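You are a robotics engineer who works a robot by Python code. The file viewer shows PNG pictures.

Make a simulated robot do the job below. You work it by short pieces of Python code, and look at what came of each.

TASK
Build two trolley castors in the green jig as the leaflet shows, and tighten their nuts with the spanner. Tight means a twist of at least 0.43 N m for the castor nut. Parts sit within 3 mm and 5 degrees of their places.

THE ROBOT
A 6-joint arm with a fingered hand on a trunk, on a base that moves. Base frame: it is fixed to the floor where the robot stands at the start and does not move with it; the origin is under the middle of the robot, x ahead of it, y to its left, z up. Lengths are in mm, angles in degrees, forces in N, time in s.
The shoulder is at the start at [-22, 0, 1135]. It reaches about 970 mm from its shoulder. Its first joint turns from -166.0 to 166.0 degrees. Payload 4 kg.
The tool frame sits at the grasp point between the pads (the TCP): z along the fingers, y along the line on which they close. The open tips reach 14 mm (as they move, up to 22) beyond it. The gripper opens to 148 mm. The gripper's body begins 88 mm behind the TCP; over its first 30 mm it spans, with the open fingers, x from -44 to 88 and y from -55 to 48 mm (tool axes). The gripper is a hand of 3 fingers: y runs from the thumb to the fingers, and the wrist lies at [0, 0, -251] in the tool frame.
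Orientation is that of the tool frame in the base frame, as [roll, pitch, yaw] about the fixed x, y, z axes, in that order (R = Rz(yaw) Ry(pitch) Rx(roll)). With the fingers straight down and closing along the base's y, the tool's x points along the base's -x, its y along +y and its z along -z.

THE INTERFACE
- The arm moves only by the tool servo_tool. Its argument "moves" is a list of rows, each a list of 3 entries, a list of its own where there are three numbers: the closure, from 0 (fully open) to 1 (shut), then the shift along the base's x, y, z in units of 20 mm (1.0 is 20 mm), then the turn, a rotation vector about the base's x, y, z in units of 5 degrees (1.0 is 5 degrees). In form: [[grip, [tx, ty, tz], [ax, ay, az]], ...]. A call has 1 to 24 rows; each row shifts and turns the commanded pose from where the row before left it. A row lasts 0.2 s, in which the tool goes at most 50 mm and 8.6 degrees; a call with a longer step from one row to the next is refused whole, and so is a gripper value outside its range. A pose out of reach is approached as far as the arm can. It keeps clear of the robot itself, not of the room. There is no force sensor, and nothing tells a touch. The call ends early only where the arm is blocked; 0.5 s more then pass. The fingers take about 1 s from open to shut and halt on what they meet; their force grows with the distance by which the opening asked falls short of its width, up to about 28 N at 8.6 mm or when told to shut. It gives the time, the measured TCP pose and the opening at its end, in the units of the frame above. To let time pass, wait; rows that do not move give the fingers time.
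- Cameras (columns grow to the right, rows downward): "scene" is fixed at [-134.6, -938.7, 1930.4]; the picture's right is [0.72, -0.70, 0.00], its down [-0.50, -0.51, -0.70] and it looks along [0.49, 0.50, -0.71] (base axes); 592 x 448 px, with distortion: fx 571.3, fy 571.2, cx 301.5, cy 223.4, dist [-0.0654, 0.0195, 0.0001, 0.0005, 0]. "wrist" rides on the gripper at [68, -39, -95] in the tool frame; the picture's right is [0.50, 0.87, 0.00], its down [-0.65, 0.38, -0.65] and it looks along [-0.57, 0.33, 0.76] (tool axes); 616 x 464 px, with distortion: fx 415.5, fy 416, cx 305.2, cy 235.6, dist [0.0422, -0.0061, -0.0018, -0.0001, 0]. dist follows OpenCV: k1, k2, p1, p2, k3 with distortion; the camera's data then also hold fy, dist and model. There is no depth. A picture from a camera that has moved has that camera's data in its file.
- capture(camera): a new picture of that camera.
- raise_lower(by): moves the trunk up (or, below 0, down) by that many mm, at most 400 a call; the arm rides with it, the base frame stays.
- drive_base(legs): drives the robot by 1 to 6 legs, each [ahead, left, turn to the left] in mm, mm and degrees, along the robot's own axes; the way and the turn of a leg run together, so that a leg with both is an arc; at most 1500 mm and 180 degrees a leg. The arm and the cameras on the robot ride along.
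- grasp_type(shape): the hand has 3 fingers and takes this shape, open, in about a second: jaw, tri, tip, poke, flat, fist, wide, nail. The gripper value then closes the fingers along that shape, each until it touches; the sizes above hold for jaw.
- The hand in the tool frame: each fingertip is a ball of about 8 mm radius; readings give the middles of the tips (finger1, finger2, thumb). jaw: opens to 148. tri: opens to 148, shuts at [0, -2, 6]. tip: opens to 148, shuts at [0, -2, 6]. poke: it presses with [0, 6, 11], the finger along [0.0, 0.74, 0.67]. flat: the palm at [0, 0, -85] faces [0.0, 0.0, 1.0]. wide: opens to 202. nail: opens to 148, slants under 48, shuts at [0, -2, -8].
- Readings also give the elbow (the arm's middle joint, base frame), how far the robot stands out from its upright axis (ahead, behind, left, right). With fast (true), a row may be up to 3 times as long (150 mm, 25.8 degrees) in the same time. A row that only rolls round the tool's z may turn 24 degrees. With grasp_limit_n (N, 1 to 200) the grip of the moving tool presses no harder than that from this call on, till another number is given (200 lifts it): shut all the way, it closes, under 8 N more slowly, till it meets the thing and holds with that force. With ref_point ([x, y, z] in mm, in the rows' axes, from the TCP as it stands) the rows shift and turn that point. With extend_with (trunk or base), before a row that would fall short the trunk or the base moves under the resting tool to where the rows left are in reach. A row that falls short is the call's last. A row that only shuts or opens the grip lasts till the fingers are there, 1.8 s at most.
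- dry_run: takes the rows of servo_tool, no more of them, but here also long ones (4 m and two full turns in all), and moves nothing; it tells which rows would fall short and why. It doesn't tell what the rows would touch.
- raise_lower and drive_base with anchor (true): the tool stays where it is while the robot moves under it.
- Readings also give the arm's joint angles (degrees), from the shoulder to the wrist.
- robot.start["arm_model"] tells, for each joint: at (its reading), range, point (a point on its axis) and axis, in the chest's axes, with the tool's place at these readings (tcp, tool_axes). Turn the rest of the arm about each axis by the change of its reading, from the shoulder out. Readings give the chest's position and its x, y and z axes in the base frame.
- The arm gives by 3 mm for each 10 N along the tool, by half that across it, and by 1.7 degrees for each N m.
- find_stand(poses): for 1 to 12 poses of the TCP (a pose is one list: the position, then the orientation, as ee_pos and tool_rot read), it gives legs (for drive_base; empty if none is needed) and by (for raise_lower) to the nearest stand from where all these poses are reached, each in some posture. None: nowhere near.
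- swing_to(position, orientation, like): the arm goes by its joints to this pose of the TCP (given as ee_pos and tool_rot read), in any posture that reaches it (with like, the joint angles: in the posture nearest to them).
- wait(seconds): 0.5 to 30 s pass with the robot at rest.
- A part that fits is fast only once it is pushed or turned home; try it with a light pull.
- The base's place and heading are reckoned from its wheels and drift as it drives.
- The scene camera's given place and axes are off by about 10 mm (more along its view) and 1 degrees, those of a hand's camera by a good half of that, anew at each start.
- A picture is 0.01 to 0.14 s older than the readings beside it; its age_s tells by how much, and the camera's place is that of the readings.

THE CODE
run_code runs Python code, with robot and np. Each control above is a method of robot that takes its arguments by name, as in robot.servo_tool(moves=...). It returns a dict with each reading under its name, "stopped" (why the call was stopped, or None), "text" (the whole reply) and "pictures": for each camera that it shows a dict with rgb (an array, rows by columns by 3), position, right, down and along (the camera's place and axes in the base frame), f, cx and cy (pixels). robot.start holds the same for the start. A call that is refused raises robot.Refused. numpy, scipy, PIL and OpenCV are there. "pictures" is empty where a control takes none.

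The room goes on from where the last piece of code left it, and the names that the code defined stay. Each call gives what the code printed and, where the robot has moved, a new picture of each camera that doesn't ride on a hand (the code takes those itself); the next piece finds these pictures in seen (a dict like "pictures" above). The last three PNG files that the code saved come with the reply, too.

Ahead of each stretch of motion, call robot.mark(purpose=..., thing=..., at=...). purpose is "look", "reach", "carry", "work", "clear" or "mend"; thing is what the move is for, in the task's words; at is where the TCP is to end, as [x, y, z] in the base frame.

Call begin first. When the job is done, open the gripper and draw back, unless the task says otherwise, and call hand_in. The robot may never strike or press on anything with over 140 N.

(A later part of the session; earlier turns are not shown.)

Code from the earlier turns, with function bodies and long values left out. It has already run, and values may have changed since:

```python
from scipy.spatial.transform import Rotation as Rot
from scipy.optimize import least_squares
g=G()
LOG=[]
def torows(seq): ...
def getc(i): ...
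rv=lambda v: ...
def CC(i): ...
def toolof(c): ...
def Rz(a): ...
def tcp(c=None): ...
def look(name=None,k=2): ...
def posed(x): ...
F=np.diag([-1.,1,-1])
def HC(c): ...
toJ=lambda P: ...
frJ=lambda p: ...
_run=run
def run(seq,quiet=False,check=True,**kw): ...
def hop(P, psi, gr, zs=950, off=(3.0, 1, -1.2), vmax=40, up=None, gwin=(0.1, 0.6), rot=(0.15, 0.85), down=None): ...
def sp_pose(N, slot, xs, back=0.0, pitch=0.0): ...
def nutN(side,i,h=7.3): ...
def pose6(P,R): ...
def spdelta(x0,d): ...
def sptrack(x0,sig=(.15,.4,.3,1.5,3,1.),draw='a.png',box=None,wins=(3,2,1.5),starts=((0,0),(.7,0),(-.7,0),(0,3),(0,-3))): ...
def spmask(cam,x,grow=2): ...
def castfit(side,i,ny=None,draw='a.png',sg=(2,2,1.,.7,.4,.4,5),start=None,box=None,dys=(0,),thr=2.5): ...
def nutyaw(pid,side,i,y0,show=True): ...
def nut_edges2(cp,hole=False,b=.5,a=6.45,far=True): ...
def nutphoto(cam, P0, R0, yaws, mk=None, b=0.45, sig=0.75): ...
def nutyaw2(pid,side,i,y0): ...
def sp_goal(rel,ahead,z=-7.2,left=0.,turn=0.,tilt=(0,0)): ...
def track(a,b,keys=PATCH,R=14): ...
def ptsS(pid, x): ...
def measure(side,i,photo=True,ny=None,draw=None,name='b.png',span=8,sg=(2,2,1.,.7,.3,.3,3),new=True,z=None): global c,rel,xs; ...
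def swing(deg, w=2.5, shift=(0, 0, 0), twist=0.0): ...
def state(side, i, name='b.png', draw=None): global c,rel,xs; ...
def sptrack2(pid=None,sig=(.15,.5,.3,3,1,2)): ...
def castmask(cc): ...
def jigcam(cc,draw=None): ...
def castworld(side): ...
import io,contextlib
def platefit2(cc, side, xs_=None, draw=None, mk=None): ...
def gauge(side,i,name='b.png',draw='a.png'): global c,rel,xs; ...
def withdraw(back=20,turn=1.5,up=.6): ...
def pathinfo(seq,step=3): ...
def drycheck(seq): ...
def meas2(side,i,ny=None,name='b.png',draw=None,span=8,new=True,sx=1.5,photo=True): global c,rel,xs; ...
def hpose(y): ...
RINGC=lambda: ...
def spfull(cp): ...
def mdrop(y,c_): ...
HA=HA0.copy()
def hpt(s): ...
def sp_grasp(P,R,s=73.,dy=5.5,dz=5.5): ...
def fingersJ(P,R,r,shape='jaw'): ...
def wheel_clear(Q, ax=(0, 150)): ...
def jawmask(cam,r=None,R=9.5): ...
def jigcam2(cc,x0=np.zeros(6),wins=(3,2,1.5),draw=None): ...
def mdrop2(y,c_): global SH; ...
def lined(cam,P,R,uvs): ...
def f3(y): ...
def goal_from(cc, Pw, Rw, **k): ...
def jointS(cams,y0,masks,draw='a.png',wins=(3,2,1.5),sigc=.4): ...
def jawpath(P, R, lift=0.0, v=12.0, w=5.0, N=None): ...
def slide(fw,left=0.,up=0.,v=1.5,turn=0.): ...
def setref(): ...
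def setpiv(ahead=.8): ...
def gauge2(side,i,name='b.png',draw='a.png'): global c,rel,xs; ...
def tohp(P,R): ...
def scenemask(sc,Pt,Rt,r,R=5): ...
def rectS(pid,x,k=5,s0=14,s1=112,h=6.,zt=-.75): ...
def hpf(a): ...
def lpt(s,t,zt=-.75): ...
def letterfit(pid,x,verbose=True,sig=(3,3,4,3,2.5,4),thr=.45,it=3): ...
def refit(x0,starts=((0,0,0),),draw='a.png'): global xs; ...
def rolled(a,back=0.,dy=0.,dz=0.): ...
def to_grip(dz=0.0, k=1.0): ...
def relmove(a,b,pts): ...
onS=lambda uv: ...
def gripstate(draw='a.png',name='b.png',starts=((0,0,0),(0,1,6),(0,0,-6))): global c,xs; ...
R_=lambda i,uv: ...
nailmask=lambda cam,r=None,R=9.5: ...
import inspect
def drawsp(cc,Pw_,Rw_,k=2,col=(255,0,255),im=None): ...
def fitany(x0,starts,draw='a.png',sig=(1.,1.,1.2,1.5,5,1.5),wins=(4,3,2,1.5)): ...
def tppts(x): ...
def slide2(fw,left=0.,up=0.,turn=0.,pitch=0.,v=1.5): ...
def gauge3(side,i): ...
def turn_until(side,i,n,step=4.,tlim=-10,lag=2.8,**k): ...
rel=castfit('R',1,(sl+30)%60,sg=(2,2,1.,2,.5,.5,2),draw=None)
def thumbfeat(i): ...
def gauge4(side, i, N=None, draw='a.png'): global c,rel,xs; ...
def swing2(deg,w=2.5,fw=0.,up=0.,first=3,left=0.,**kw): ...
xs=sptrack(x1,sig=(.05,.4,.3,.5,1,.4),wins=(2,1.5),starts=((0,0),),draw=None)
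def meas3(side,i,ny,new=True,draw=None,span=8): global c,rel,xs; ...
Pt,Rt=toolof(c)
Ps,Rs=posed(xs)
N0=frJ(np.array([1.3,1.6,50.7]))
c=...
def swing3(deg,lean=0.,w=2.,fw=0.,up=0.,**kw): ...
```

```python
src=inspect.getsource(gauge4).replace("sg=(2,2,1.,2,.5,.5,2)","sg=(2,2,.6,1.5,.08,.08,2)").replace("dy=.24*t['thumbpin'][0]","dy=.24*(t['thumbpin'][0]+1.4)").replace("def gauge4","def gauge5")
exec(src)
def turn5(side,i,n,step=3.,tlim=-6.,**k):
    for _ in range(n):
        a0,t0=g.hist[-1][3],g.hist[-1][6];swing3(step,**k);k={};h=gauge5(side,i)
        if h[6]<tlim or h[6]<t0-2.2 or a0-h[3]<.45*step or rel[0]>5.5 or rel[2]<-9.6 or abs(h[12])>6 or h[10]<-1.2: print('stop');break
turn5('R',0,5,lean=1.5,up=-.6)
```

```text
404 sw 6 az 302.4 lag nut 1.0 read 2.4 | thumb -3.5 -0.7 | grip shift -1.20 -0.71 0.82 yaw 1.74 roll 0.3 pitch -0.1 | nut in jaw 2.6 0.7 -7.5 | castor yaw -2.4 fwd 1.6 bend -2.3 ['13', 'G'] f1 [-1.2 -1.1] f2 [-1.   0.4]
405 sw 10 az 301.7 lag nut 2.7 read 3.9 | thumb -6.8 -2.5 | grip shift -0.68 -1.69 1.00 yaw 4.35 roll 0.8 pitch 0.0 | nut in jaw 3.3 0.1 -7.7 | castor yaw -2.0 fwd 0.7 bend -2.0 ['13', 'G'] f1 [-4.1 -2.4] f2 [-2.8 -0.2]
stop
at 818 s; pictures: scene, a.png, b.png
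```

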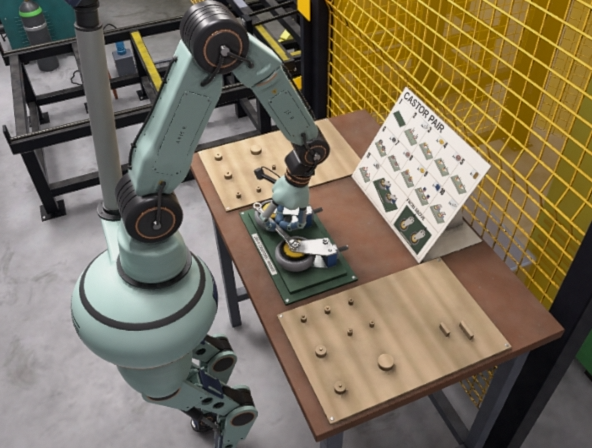

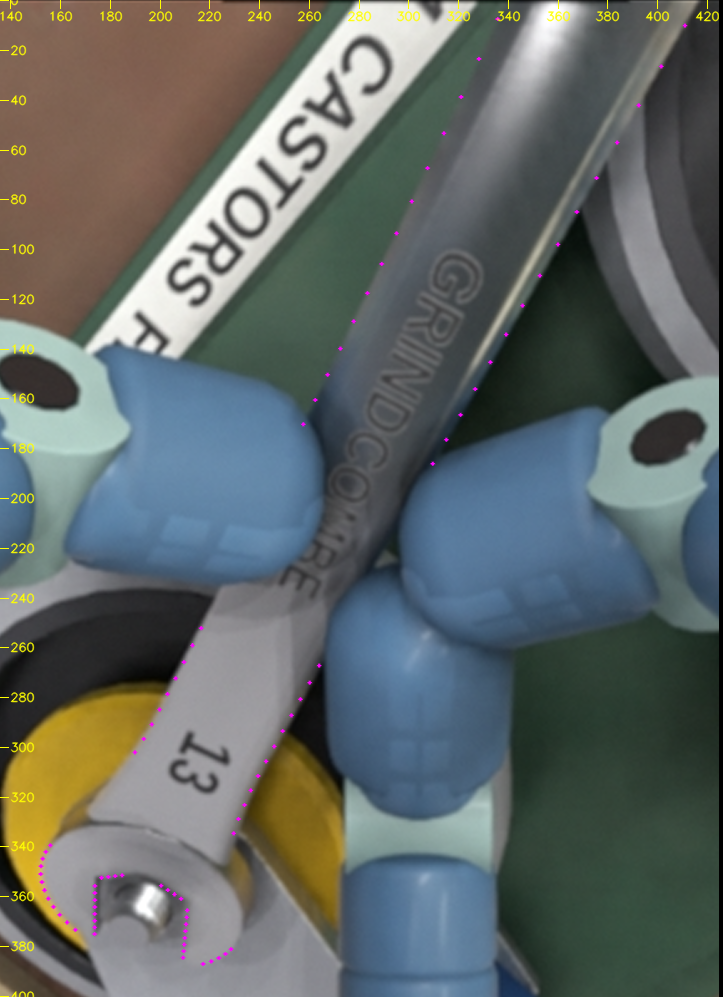

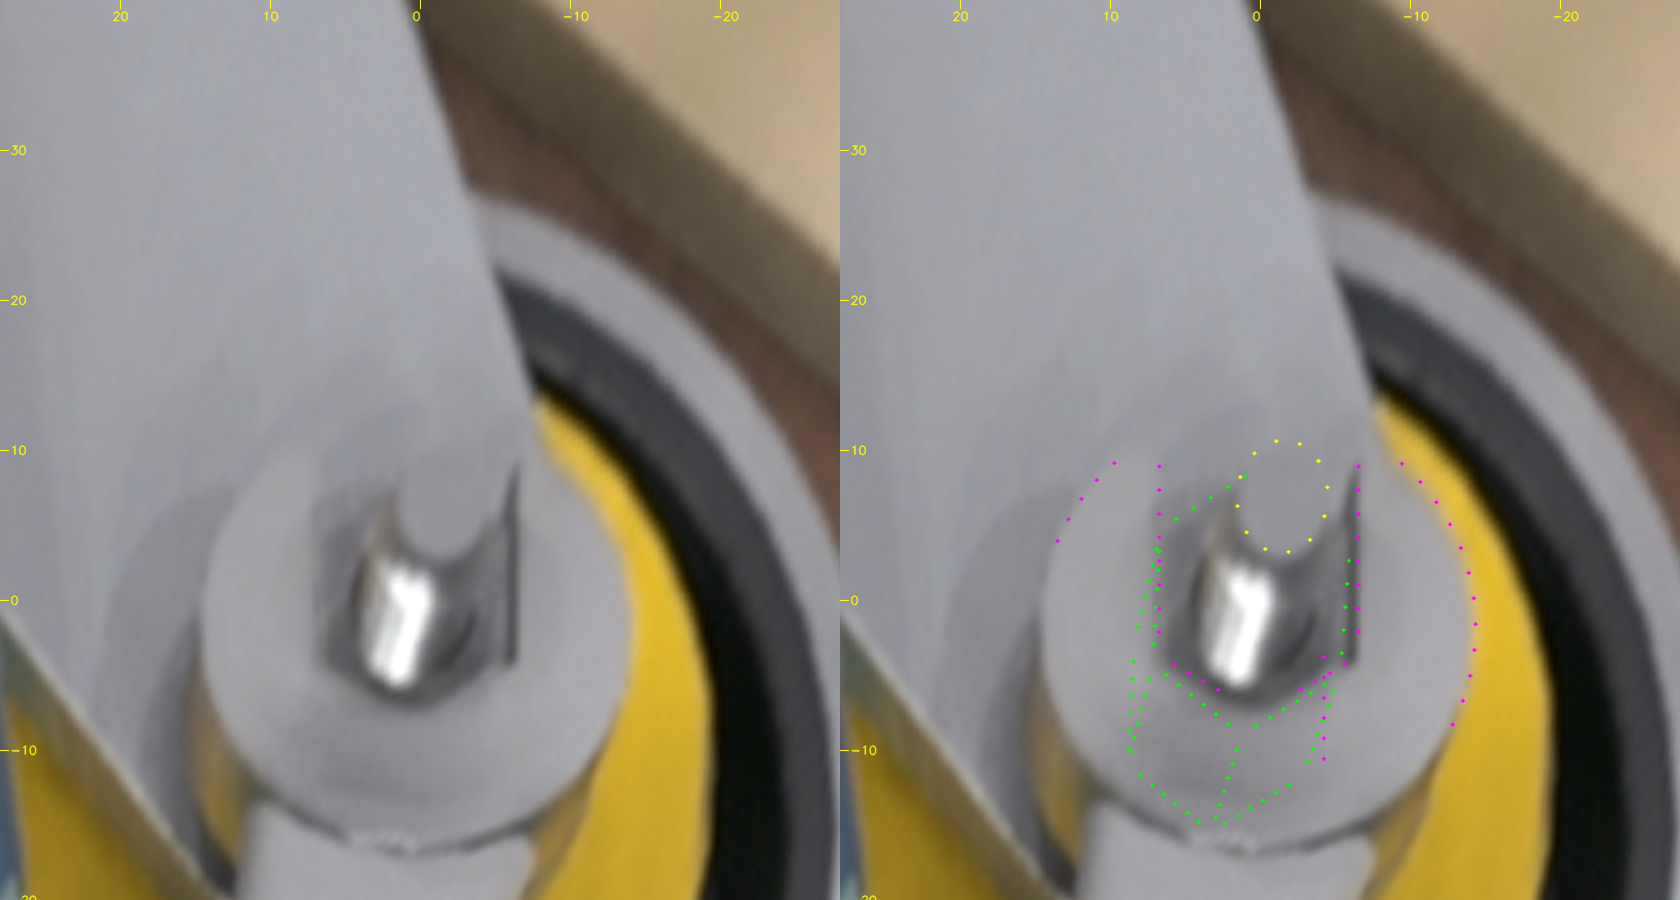

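```python
D=[]
for i in range(2,303):
    try: a,b=getc(i-1),getc(i)
    except Exception: continue
    if 'cmdP' not in a or 'cmdP' not in b: continue
    d=b['cmdP']-a['cmdP'];h=np.hypot(*d[:2])
    if h<1. or h>45: continue
    e1=b['P']-b['cmdP'];e2=tcp(b)[0]-b['cmdP'];D.append((i,h,d[2],*(d[:2]/h),*e1[:2],*e2[:2]))
D=np.array(D);print(len(D))
for lo,hi in ((1,2.5),(2.5,8),(8,45)):
    k=(D[:,1]>=lo)&(D[:,1]<hi);X=D[k]
    for nm,E in (('read',X[:,5:7]),('cam',X[:,7:9])):
        n=len(X);A=np.zeros((2*n,3));A[0::2,0]=1;A[1::2,1]=1;A[:,2]=X[:,3:5].ravel();o=least_squares(lambda p:A@p-E.ravel(),np.zeros(3),loss='soft_l1');r=A@o.x-E.ravel()
        print(lo,hi,n,nm,'offset',o.x[:2],'along last move %.2f +- %.2f'%(o.x[2],r.std()/np.sqrt(n)),'sd %.2f'%r.std())
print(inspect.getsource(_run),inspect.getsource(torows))
```

```text
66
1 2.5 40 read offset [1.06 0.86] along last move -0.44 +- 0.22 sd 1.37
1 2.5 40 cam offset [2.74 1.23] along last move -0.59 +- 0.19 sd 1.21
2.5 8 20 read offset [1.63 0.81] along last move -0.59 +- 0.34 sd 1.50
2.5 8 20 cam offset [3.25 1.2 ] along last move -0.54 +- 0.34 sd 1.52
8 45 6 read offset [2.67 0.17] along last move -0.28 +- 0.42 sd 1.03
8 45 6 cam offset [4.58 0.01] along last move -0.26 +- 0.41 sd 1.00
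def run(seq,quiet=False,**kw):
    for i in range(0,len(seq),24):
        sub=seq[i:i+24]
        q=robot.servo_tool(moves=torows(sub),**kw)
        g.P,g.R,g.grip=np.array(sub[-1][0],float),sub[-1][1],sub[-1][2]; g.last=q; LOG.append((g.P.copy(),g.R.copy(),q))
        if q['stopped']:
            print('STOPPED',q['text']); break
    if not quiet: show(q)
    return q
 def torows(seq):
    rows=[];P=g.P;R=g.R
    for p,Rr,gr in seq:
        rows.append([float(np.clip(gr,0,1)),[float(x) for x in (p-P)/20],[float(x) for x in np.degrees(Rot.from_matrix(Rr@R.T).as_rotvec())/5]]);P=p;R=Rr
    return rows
at 818 s; pictures: none, as the robot has not moved
```

```python
print(len(LOG))
prev=None
for k,(P_,R_2,q_) in enumerate(LOG):
    if q_.get('shape')=='nail' and q_['time']<660:
        J=toJ(P_)
        if 40<J[2]<75 and abs(J[0])<90:
            print(k,q_['time'],J.round(1),'j7 %.1f'%q_['joint angles'][6],'yaw %.1f'%np.degrees(np.arctan2(R_2[1,0],R_2[0,0])),'w',q_['width'])
```

```text
474
73 119.2 [-1.6 -2.7 71.5] j7 27.6 yaw 46.5 w 16.8
74 120.1 [-1.9 -2.7 61.5] j7 28.3 yaw 46.5 w 16.3
83 133.5 [ -3.2 147.1  67. ] j7 46.4 yaw 46.6 w 17.2
84 135.0 [ -4.9 147.3  57. ] j7 47.2 yaw 46.6 w 17.3
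92 151.0 [ -4.4 148.2  72.6] j7 47.3 yaw 46.6 w 10.2
93 151.7 [ -4.5 144.6  67.5] j7 46.1 yaw 46.6 w 10.3
94 153.2 [ -5.  144.6  55.5] j7 46.5 yaw 46.6 w 9.4
134 225.2 [ -1.2 146.8  74.9] j7 57.7 yaw 34.6 w 16.6
135 226.1 [ -1.3 147.5  70.4] j7 58.7 yaw 34.6 w 16.0
136 227.7 [ -0.9 147.4  59.2] j7 58.7 yaw 34.6 w 15.8
137 228.9 [ -1.3 147.4  42.3] j7 59.7 yaw 34.6 w 15.4
138 230.1 [ -1.3 147.4  42.3] j7 59.7 yaw 34.6 w 30.4
139 231.8 [ -1.3 147.4  46.3] j7 59.6 yaw 34.6 w 10.0
141 234.1 [ -1.3 147.4  49.3] j7 59.4 yaw 34.6 w 30.5
147 245.9 [-1.7 -1.7 69. ] j7 7.1 yaw 51.6 w 0.1
153 255.9 [-2.2 -0.5 69.4] j7 7.4 yaw 51.6 w 17.0
154 257.2 [-1.7 -0.7 57. ] j7 7.0 yaw 51.6 w 16.9
155 258.5 [-2.1 -0.4 42.5] j7 6.5 yaw 51.6 w 16.5
156 260.3 [-2.1 -0.4 46.5] j7 6.5 yaw 51.6 w 29.0
157 263.5 [ -52.3 -356.5   60.9] j7 -48.4 yaw 51.6 w 87.5
235 398.9 [ 69.7 134.9  69.7] j7 -158.5 yaw -116.0 w 8.3
236 400.1 [ 69.9 135.4  64.5] j7 -158.3 yaw -116.0 w 8.8
237 403.5 [ 70.9 134.7  63.3] j7 142.3 yaw -56.0 w 4.3
238 404.2 [ 70.9 134.7  63.3] j7 142.3 yaw -56.0 w 25.5
239 407.7 [ 70.7 133.7  56.8] j7 -168.1 yaw -107.1 w 23.5
240 409.1 [ 70.7 133.7  54.2] j7 -168.0 yaw -107.1 w 12.9
241 412.5 [ 70.7 133.7  54.2] j7 132.8 yaw -47.1 w 11.3
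242 413.7 [ 70.7 133.7  54.2] j7 132.7 yaw -47.1 w 21.3
243 416.5 [ 71.1 133.4  56. ] j7 -110.9 yaw -164.2 w 21.2
244 417.8 [ 71.1 133.4  56. ] j7 -110.6 yaw -164.2 w 10.7
245 420.8 [ 71.1 133.4  56. ] j7 165.3 yaw -79.8 w 10.4
246 421.8 [ 71.1 133.4  56. ] j7 165.1 yaw -79.8 w 22.3
247 425.0 [ 70.5 133.1  55.2] j7 -135.9 yaw -138.7 w 22.3
248 426.5 [ 70.5 133.1  55.2] j7 -135.6 yaw -138.7 w 11.3
249 430.0 [ 70.5 133.1  55.2] j7 165.5 yaw -79.3 w 10.5
250 431.3 [ 70.5 133.1  55.2] j7 165.3 yaw -79.3 w 21.2
251 434.6 [ 70.8 133.2  55.8] j7 -136.9 yaw -137.6 w 21.7
252 435.7 [ 70.8 133.2  55.8] j7 -136.7 yaw -137.6 w 11.1
253 438.9 [ 70.8 133.2  55.8] j7 164.3 yaw -79.3 w 9.8
254 439.8 [ 70.8 133.2  55.8] j7 164.2 yaw -79.3 w 20.4
255 442.7 [ 70.6 133.1  54.8] j7 -77.4 yaw 162.5 w 22.0
256 444.0 [ 70.6 133.1  54.8] j7 -77.1 yaw 162.5 w 11.1
257 445.4 [ 70.6 133.1  54.8] j7 -1.7 yaw 87.5 w 10.3
258 446.6 [ 70.6 133.1  54.8] j7 38.1 yaw 47.5 w 10.3
259 447.9 [ 70.6 133.1  54.8] j7 80.1 yaw 5.5 w 10.3
260 449.0 [ 70.6 133.1  54.8] j7 121.7 yaw -36.5 w 10.5
261 450.5 [ 70.6 133.1  54.8] j7 164.5 yaw -78.5 w 10.5
262 451.6 [ 70.6 133.1  54.8] j7 164.5 yaw -78.5 w 21.3
263 453.9 [ 70.5 133.3  54.4] j7 -16.7 yaw 102.3 w 21.5
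264 454.9 [ 70.5 133.3  54.4] j7 -16.5 yaw 102.3 w 11.6
265 456.1 [ 70.5 133.3  54.4] j7 23.7 yaw 62.3 w 10.7
266 457.3 [ 70.5 133.3  54.4] j7 63.8 yaw 22.3 w 11.2
267 458.2 [ 70.5 133.3  54.4] j7 82.9 yaw 2.3 w 11.1
268 459.1 [ 70.5 133.3  54.4] j7 83.1 yaw 2.3 w 23.0
275 478.4 [ -2.  147.5  74.7] j7 -166.0 yaw -101.0 w 8.6
276 479.2 [ -1.5 149.1  71.5] j7 -165.5 yaw -101.0 w 8.7
277 480.4 [ -1.3 149.3  63. ] j7 -165.1 yaw -101.0 w 8.9
278 484.0 [ -0.9 149.2  60.7] j7 164.4 yaw -71.1 w 8.6
279 485.1 [ -0.9 149.2  60.7] j7 164.2 yaw -71.1 w 22.0
280 488.3 [ -1.  149.3  55. ] j7 -135.9 yaw -130.0 w 21.8
281 489.6 [ -1.  149.3  55. ] j7 -135.6 yaw -130.0 w 11.1
282 492.9 [ -1.  149.3  55. ] j7 164.5 yaw -70.6 w 9.6
283 493.8 [ -1.  149.3  55. ] j7 164.5 yaw -70.6 w 21.9
284 497.3 [ -1.1 149.4  54.7] j7 -138.8 yaw -127.6 w 21.7
285 498.4 [ -1.1 149.4  54.7] j7 -138.6 yaw -127.6 w 11.3
286 501.9 [ -1.1 149.4  54.7] j7 165.3 yaw -71.2 w 9.6
287 502.8 [ -1.1 149.4  54.7] j7 165.2 yaw -71.2 w 22.1
288 506.2 [ -1.2 149.3  55.1] j7 -136.2 yaw -129.9 w 22.1
289 507.3 [ -1.2 149.3  55.1] j7 -136.1 yaw -129.9 w 10.4
290 510.6 [ -1.2 149.3  55.1] j7 165.9 yaw -71.0 w 8.8
291 511.5 [ -1.2 149.3  55.1] j7 165.8 yaw -71.0 w 21.6
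292 514.8 [ -0.8 149.2  55.4] j7 -135.5 yaw -130.4 w 20.8
293 515.9 [ -0.8 149.2  55.4] j7 -135.4 yaw -130.4 w 10.0
294 519.1 [ -0.8 149.2  55.4] j7 164.3 yaw -70.8 w 10.2
295 520.1 [ -0.8 149.2  55.4] j7 164.2 yaw -70.8 w 20.3
296 523.3 [ -0.9 149.3  54. ] j7 -135.5 yaw -130.6 w 20.4
297 524.5 [ -0.9 149.3  54. ] j7 -135.3 yaw -130.6 w 9.5
298 525.6 [ -0.9 149.3  54. ] j7 -85.2 yaw 179.4 w 9.2
299 527.3 [ -0.9 149.3  54. ] j7 -43.2 yaw 137.4 w 10.3
300 528.4 [ -0.9 149.3  54. ] j7 -43.4 yaw 137.4 w 23.9
305 540.8 [ 70.2 -18.1  74.7] j7 -163.5 yaw -139.0 w 8.9
306 541.5 [ 70.1 -16.8  70.7] j7 -163.2 yaw -139.0 w 8.6
307 542.7 [ 70.3 -16.4  62.1] j7 -163.4 yaw -139.0 w 7.5
308 546.6 [ 70.4 -16.4  59.8] j7 164.8 yaw -107.4 w 8.1
309 547.7 [ 70.4 -16.4  59.8] j7 164.9 yaw -107.4 w 22.1
310 550.9 [ 71.  -16.3  55.2] j7 -136.4 yaw -167.0 w 21.9
311 552.2 [ 71.  -16.3  55.2] j7 -136.0 yaw -167.0 w 10.4
312 555.5 [ 71.  -16.3  55.2] j7 165.1 yaw -108.0 w 9.2
313 556.5 [ 71.  -16.3  55.2] j7 165.0 yaw -108.0 w 22.2
314 559.9 [ 70.5 -16.   52.8] j7 -134.1 yaw -168.0 w 22.6
315 561.2 [ 70.5 -16.   52.8] j7 -134.2 yaw -168.0 w 12.7
316 564.4 [ 70.5 -16.   52.8] j7 164.8 yaw -107.2 w 11.6
317 565.5 [ 70.5 -16.   52.8] j7 164.7 yaw -107.2 w 21.5
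318 568.9 [ 70.5 -16.4  55.1] j7 -139.1 yaw -164.2 w 21.2
319 570.0 [ 70.5 -16.4  55.1] j7 -138.8 yaw -164.2 w 11.4
320 573.5 [ 70.5 -16.4  55.1] j7 165.2 yaw -108.0 w 10.2
321 574.6 [ 70.5 -16.4  55.1] j7 165.0 yaw -108.0 w 20.6
322 577.9 [ 70.4 -15.8  54.1] j7 -135.7 yaw -167.4 w 21.2
323 579.2 [ 70.4 -15.8  54.1] j7 -135.4 yaw -167.4 w 12.0
324 581.2 [ 70.4 -15.8  54.1] j7 -4.3 yaw 62.6 w 10.7
325 582.3 [ 70.4 -15.8  54.1] j7 37.1 yaw 20.6 w 10.7
326 583.4 [ 70.4 -15.8  54.1] j7 79.8 yaw -21.4 w 10.9
327 584.5 [ 70.4 -15.8  54.1] j7 120.1 yaw -63.4 w 10.2
328 585.9 [ 70.4 -15.8  54.1] j7 166.5 yaw -108.4 w 9.4
329 587.0 [ 70.4 -15.8  54.1] j7 166.7 yaw -108.4 w 21.8
336 607.3 [-1.4 -1.1 74.7] j7 -164.2 yaw -138.0 w 9.0
337 608.2 [-1.6  0.5 70.7] j7 -163.8 yaw -138.0 w 8.6
338 609.7 [-1.4  0.5 62.4] j7 -163.8 yaw -138.0 w 8.7
339 613.3 [-1.4 -0.  60.2] j7 164.3 yaw -106.8 w 9.8
340 614.3 [-1.4 -0.  60.2] j7 164.2 yaw -106.8 w 20.9
341 617.5 [-0.8 -0.3 57.9] j7 -135.9 yaw -166.5 w 21.4
342 618.6 [-0.8 -0.3 57.9] j7 -135.8 yaw -166.5 w 11.4
343 621.8 [-0.8 -0.3 57.9] j7 165.0 yaw -107.3 w 9.6
344 622.8 [-0.8 -0.3 57.9] j7 164.8 yaw -107.3 w 21.2
345 626.0 [-1.1 -0.5 57.9] j7 -137.2 yaw -165.7 w 21.4
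346 627.3 [-1.1 -0.5 57.9] j7 -136.9 yaw -165.7 w 10.5
347 630.6 [-1.1 -0.5 57.9] j7 164.7 yaw -107.6 w 10.0
348 631.7 [-1.1 -0.5 57.9] j7 164.6 yaw -107.6 w 22.3
349 634.9 [-0.8 -0.4 56.7] j7 -134.5 yaw -167.6 w 22.7
350 636.4 [-0.8 -0.4 56.7] j7 -134.3 yaw -167.6 w 11.2
351 639.7 [-0.8 -0.4 56.7] j7 163.8 yaw -106.9 w 10.5
352 640.6 [-0.8 -0.4 56.7] j7 163.7 yaw -106.9 w 20.4
353 643.9 [-0.7 -0.5 56.1] j7 -135.8 yaw -166.9 w 21.2
354 645.0 [-0.7 -0.5 56.1] j7 -135.5 yaw -166.9 w 10.0
355 648.2 [-0.7 -0.5 56.1] j7 165.1 yaw -107.4 w 8.9
356 649.3 [-0.7 -0.5 56.1] j7 165.0 yaw -107.4 w 21.1
357 651.8 [-1.  -0.5 55.4] j7 -16.7 yaw 73.4 w 21.4
358 652.6 [-1.  -0.5 55.4] j7 -16.6 yaw 73.4 w 10.3
359 654.1 [-1.  -0.5 55.4] j7 59.5 yaw -1.6 w 10.2
360 655.1 [-1.  -0.5 55.4] j7 95.4 yaw -37.6 w 11.0
361 656.3 [-1.  -0.5 55.4] j7 95.3 yaw -37.6 w 25.0
at 818 s; pictures: none, as the robot has not moved
```

```python
robot.mark(purpose='clear',thing='spanner off the nut',at=[float(v) for v in g.piv+Rz(4.6)@(g.P-g.piv)])
swing3(-4.6,lean=0.)
gauge5('R',0);print(g.last['fingertips'],g.last['width'])
```

```text
406 sw 5 az 304.0 lag nut 0.9 read 2.1 | thumb -4.0 -1.0 | grip shift -0.83 -0.86 0.99 yaw 2.28 roll 0.4 pitch 0.5 | nut in jaw 3.0 0.6 -7.8 | castor yaw -2.0 fwd 1.2 bend -2.2 ['13', 'G'] f1 [-1.9 -0.9] f2 [-1.1  0. ]
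[[7.3, 4.3, -9.2], [-6.4, 3.5, -9.9], [0.0, -18.8, -5.8]] 8.4
at 819 s; pictures: scene, a.png, b.png
```

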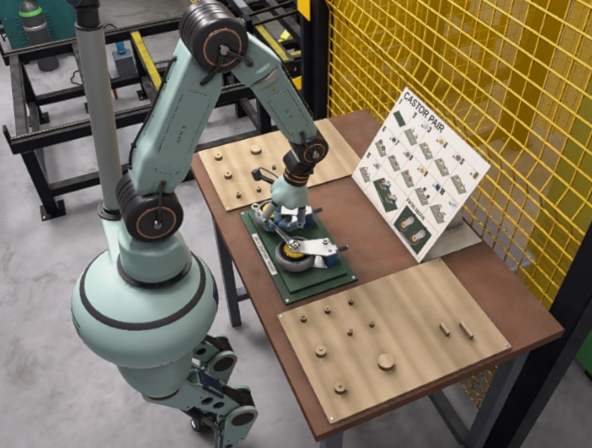

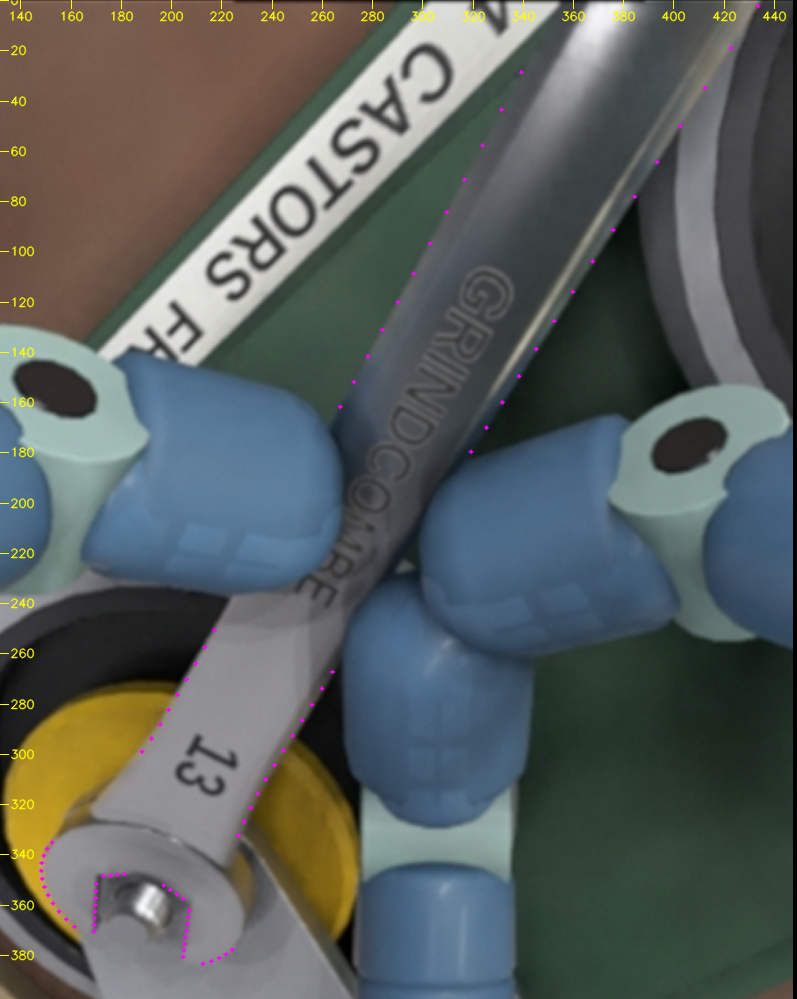

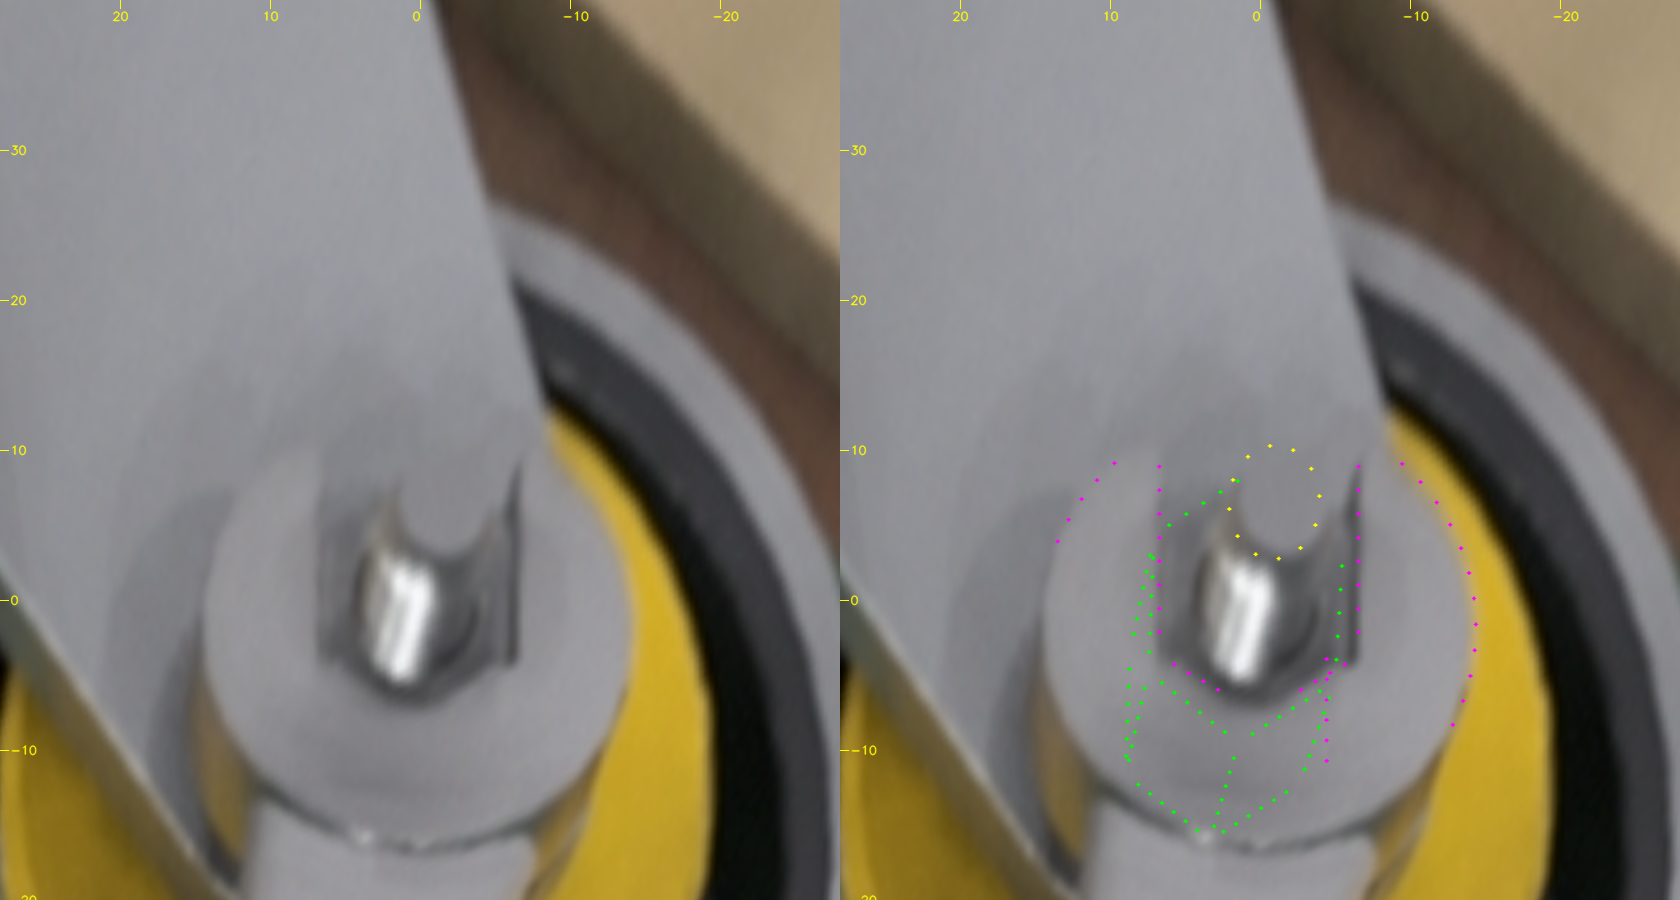

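```python
withdraw(back=20,turn=3.,up=.8)
gauge5('R',0);print(g.last['fingertips'],g.last['width'])
meas3('R',0,14.,new=False)
```

```text
407 sw 5 az 305.6 lag nut -0.5 read 0.7 | thumb -0.7 0.1 | grip shift -0.94 -0.05 0.50 yaw 0.66 roll -0.4 pitch -0.1 | nut in jaw 23.8 0.7 -6.2 | castor yaw -0.4 fwd 0.2 bend -2.9 ['13', 'G'] f1 [-0.1  0.4] f2 [-0.2  0.3]
[[6.6, 5.1, -9.0], [-6.3, 4.6, -9.7], [-0.4, -18.1, -5.9]] 8.0
402 -> 407 13(1.34 0.99|0.98) MBE(0.40 0.47|0.90) G(-1.14 -0.68|0.92) slot(-2.25 -12.72|0.59) thumbpin(0.74 0.18|0.91) f1pin(-0.28 -0.01|0.98) f2(0.09 -0.11|0.98)
spanner in grip: shift [-0.02  0.02  0.11] yaw roll pitch [ 0.67  0.06 -0.03] ['13', 'MBE', 'G']
castor shift [1.04 1.35 0.74] yaw/tilts [-0.29  0.18 -0.14] nut world yaw 13.4 sd [0.06 0.16 0.15 0.52]
stud foot in jaw frame: ahead 22.86 left 0.82 z -5.78 | nut turned -1.0 | tilts [ 2.91 -8.67]
   shading: nut turned 1.5 [580. 529. 475. 444. 419. 406. 399. 442. 467.]  vs plate 37.7 nut J [ 0.69  1.8  51.74]
at 821 s; pictures: scene, a.png, b.png
```

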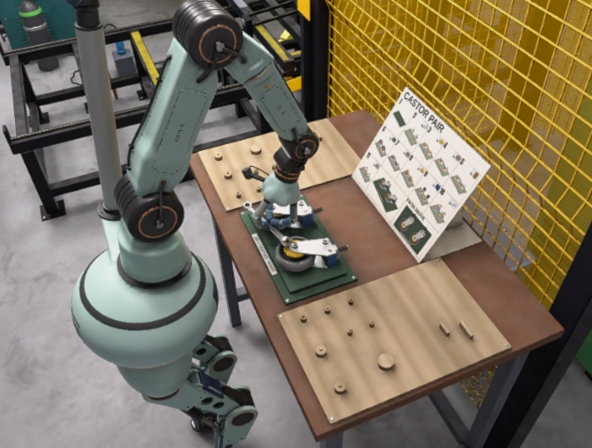

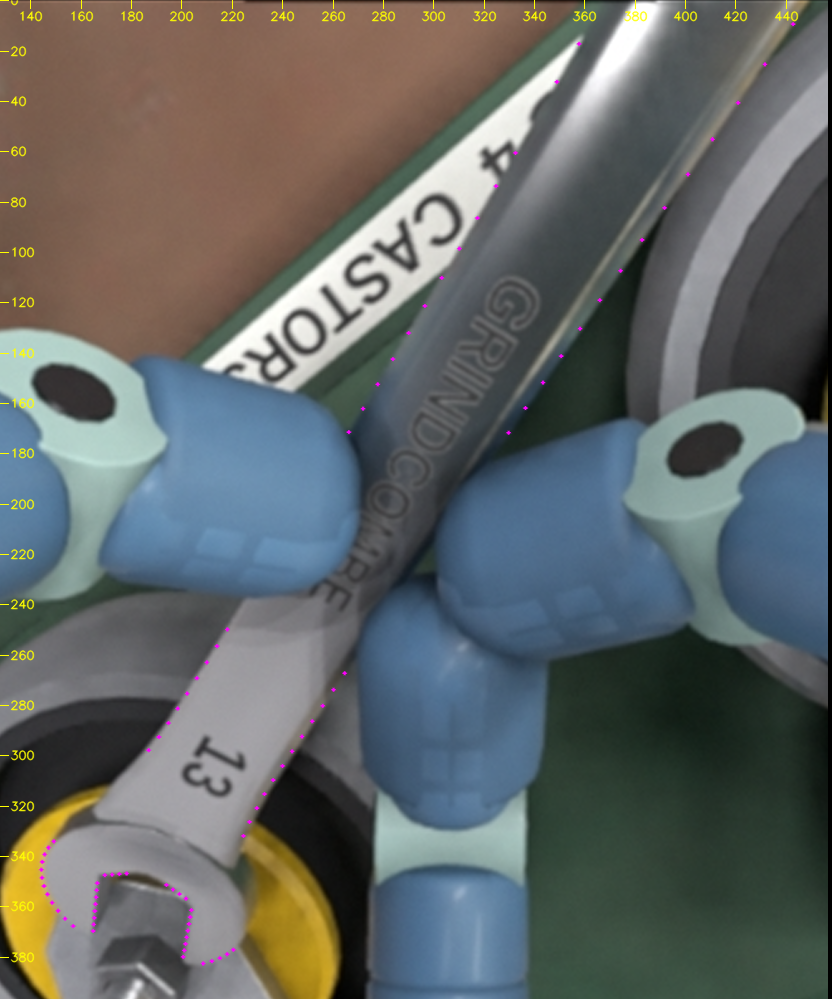

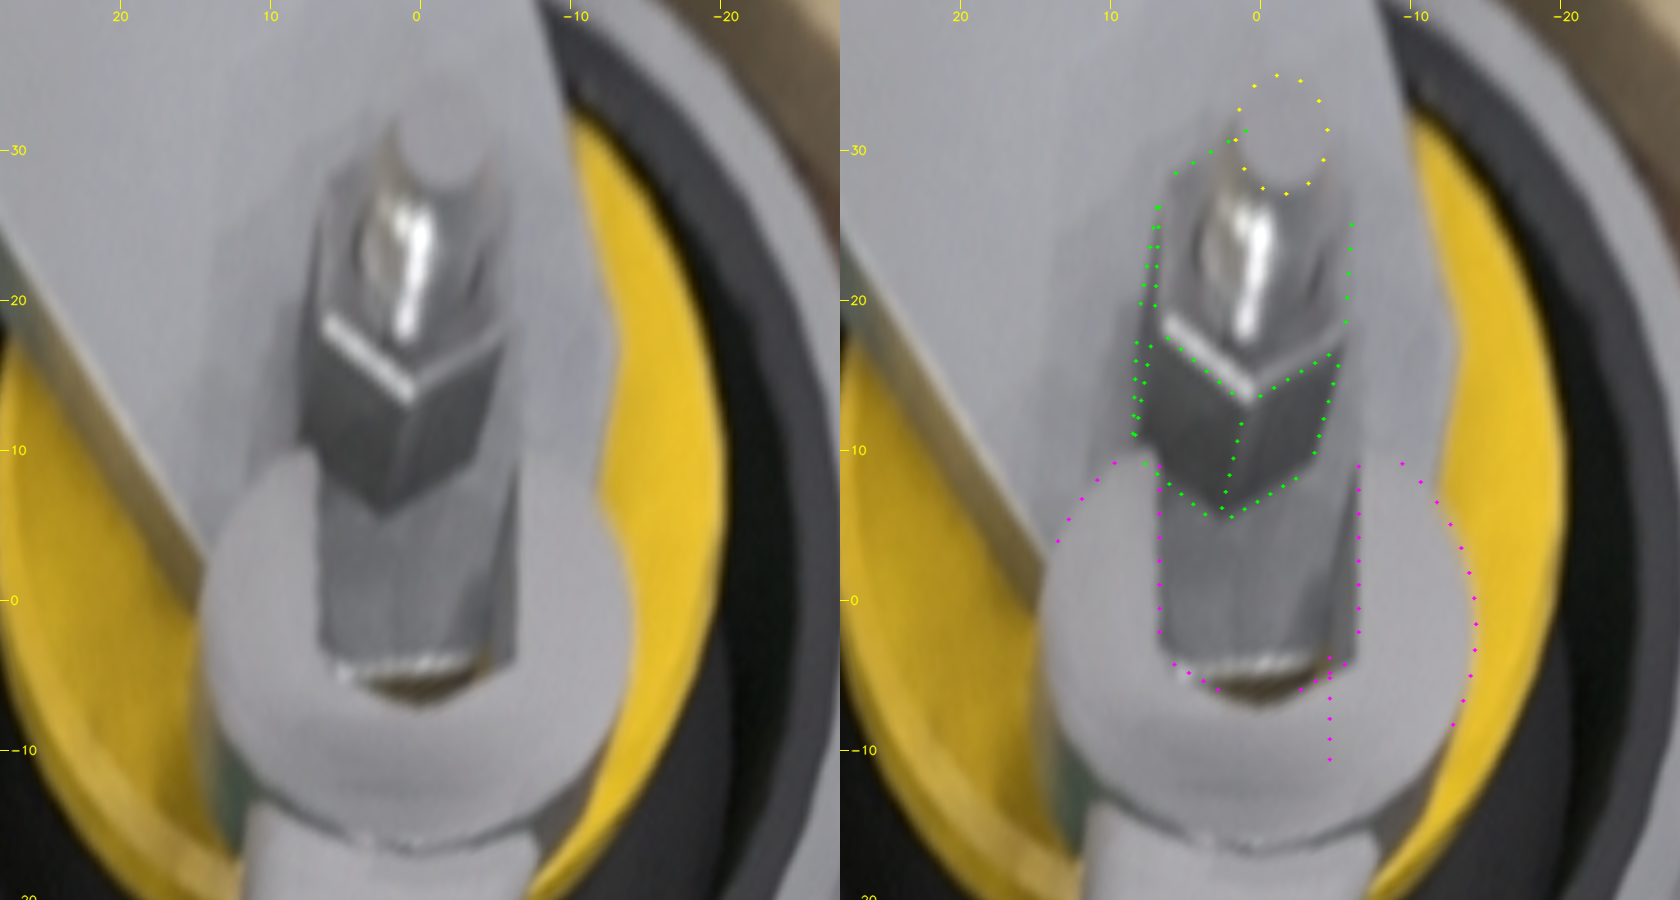

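```python
ck,xk=c,xs.copy()
c=CC(398);xs=pose6(*spdelta(xk,[0,0,0,0,0,0]))
castfit('R',1,53.,sg=(2,2,.7,1.,.08,.08,3),draw=None);S,R,a=g.cast;o=nutphoto(HC(c),S+R[:,2]*6.5,R,a+np.arange(-8,8.1,2),spmask(HC(c),xs,1));print(o.T)
c,xs=ck,xk
with contextlib.redirect_stdout(io.StringIO()): xs=sptrack(pose6(*spdelta(g.ref[1],[0,0,.1,.67,0,0])),sig=(.05,.4,.3,.5,1,.4),wins=(2,1.5),starts=((0,0),),draw=None)
Ps,Rs=posed(xs);print('handle',Ps+Rs@hpt(74),'jaw',Ps,np.degrees(Rot.from_matrix(Rs@HA).as_rotvec())[[2,0,1]])
```

```text
castor shift [ 1.42 -0.56 -0.2 ] yaw/tilts [-1.39 -0.21  0.21] nut world yaw 57.7 sd [0.14 0.1  0.14 0.59]
stud foot in jaw frame: ahead 21.00 left -0.48 z -3.86 | nut turned 3.2 | tilts [ 3.65 -9.37]
[[72.6  74.6  76.6  78.6  80.6  82.6  84.6  86.6  88.6 ]
 [ 0.7   0.64  0.58  0.53  0.52  0.54  0.59  0.66  0.72]
 [-0.15 -0.06 -0.1  -0.04 -0.04 -0.04 -0.02 -0.03  0.05]
 [-0.07  0.04 -0.01  0.02  0.02  0.02  0.04 -0.06 -0.08]
 [ 0.02 -0.26 -0.12 -0.11 -0.   -0.01 -0.05  0.11  0.07]]
handle [-3.56 -8.5   2.2 ] jaw [71.57 -5.56  5.61] [ 0.99 11.03  0.  ]
at 821 s; pictures: none, as the robot has not moved
```

```python
al=93.8;slot=al+195
P,R=sp_pose(frJ(np.array([72.9,-16.3,50.7+10.])),slot,xs,back=21,pitch=7.8)
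seq=hop(P,R,1.,zs=934,off=(.5,-.3,-2.5),vmax=22,up=9,down=7);print(len(seq));pathinfo(seq,2);drycheck(seq)
```

```text
7
tcp [-31.  88.  71.] jaw [-11.  19.  68.] ring [-62. 159.  86.] wrist [ 48.  81. 309.] cam [-58. 135. 181.]
tcp [ 7. 83. 73.] jaw [20. 12. 70.] ring [-17. 157.  88.] wrist [ 80.  68. 313.] cam [-17. 133. 183.]
tcp [50. 78. 73.] jaw [51.  6. 71.] ring [ 38. 154.  87.] wrist [112.  50. 315.] cam [ 31. 131. 182.]
tcp [68. 75. 66.] jaw [66.  3. 64.] ring [ 59. 152.  80.] wrist [127.  46. 308.] cam [ 50. 129. 175.]
tcp [68. 75. 66.] jaw [66.  3. 64.] ring [ 59. 152.  80.] wrist [127.  46. 308.] cam [ 50. 129. 175.]
every row is in reach
fingertips at the last pose, as now bent (base frame): [[593.0, -192.0, 944.0], [589.0, -204.0, 944.0], [569.0, -191.0, 946.0]]
at 821 s; pictures: scene
```

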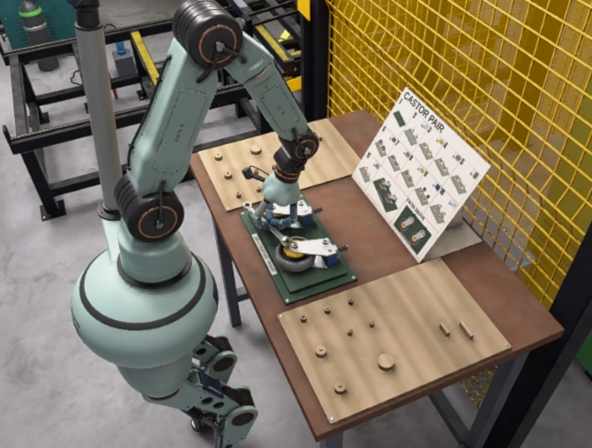

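```python
seq=hop(P,R,1.,zs=941,off=(.5,-.3,-2.5),vmax=20,up=15,down=9);print(len(seq));pathinfo(seq,1)
Ps,Rs=posed(xs);zmin=min(toJ(p+g.off+r@F@Ps)[2] for p,r,_ in seq if -5<toJ(p+g.off+r@F@Ps)[0]<25);print(zmin);assert zmin>73
robot.mark(purpose='carry',thing='spanner to the right castor\'s rear nut (check it is tight)',at=[float(v) for v in P])
q=run(seq,quiet=True);print(q['fingertips'],q['width'],q['joint angles'])
c=look()
xs=sptrack(xs,sig=(.05,.4,.3,.7,1,.4),wins=(3,2,1.5),starts=((0,0),),draw='c.png');setref();g.free=c['id']
meas3('R',1,57.4,new=False,draw='a.png')
```

```text
9
tcp [-31.  88.  70.] jaw [-11.  19.  67.] ring [-62. 159.  85.] wrist [ 48.  81. 308.] cam [-58. 135. 180.]
tcp [-30.  88.  78.] jaw [-10.  19.  75.] ring [-61. 159.  93.] wrist [ 49.  81. 316.] cam [-57. 135. 188.]
tcp [-12.  86.  78.] jaw [ 6. 16. 75.] ring [-42. 157.  93.] wrist [ 65.  76. 316.] cam [-38. 134. 188.]
tcp [ 6. 83. 78.] jaw [19. 13. 75.] ring [-19. 157.  92.] wrist [ 79.  69. 317.] cam [-19. 133. 188.]
tcp [23. 81. 77.] jaw [31. 10. 75.] ring [  4. 156.  92.] wrist [ 92.  61. 318.] cam [  1. 132. 187.]
tcp [41. 79. 77.] jaw [44.  7. 75.] ring [ 27. 155.  91.] wrist [104.  53. 319.] cam [ 21. 132. 187.]
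tcp [58. 77. 77.] jaw [57.  5. 74.] ring [ 48. 153.  91.] wrist [118.  48. 319.] cam [ 40. 130. 186.]
tcp [68. 75. 73.] jaw [66.  3. 70.] ring [ 59. 152.  87.] wrist [127.  46. 315.] cam [ 50. 129. 182.]
tcp [68. 75. 66.] jaw [66.  3. 64.] ring [ 59. 152.  80.] wrist [127.  46. 308.] cam [ 50. 129. 175.]
tcp [68. 75. 66.] jaw [66.  3. 64.] ring [ 59. 152.  80.] wrist [127.  46. 308.] cam [ 50. 129. 175.]
74.86639846998389
[[6.6, 5.1, -9.0], [-6.3, 4.6, -9.7], [-0.4, -18.1, -5.9]] 8.0 [-0.2, 21.2, 0.0, 119.1, 9.0, 46.4, -9.1]
pic 408 tcp [ 584.7  -194.73  934.8 ] off [-1.4  -0.13 -2.41] rot [-0.36 -0.01 -0.12] tips [ 8.34  7.8  18.1 ] [-9.  -9.7 -5.9]
spanner vs first hold: shift [ 0.18 -2.37 67.24] yaw roll pitch [ 0.94 11.68  0.03] score 568
408 -> 408 13(-0.01 0.00|1.00) MBE(-0.00 0.01|1.00) G(0.00 -0.00|1.00) slot(-0.00 0.01|1.00) thumbpin(-0.00 0.00|1.00) f1pin(-0.00 0.00|1.00) f2(-0.03 -0.00|1.00)
spanner in grip: shift [-0.   -0.    0.01] yaw roll pitch [-0.    0.01  0.  ] ['13', 'MBE', 'G']
castor shift [-1.33 -1.06  0.36] yaw/tilts [-1.06 -0.21  0.18] nut world yaw 1.5 sd [0.04 0.15 0.12 0.52]
stud foot in jaw frame: ahead 21.95 left -0.64 z -9.86 | nut turned 4.2 | tilts [-0.68 -7.38]
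   shading: nut turned 2.3 [545. 501. 470. 454. 465. 498. 546. 598. 655.]  vs plate 82.1 nut J [ 70.29 -16.73  51.36]
at 823 s; pictures: scene, c.png, a.png, b.png
```

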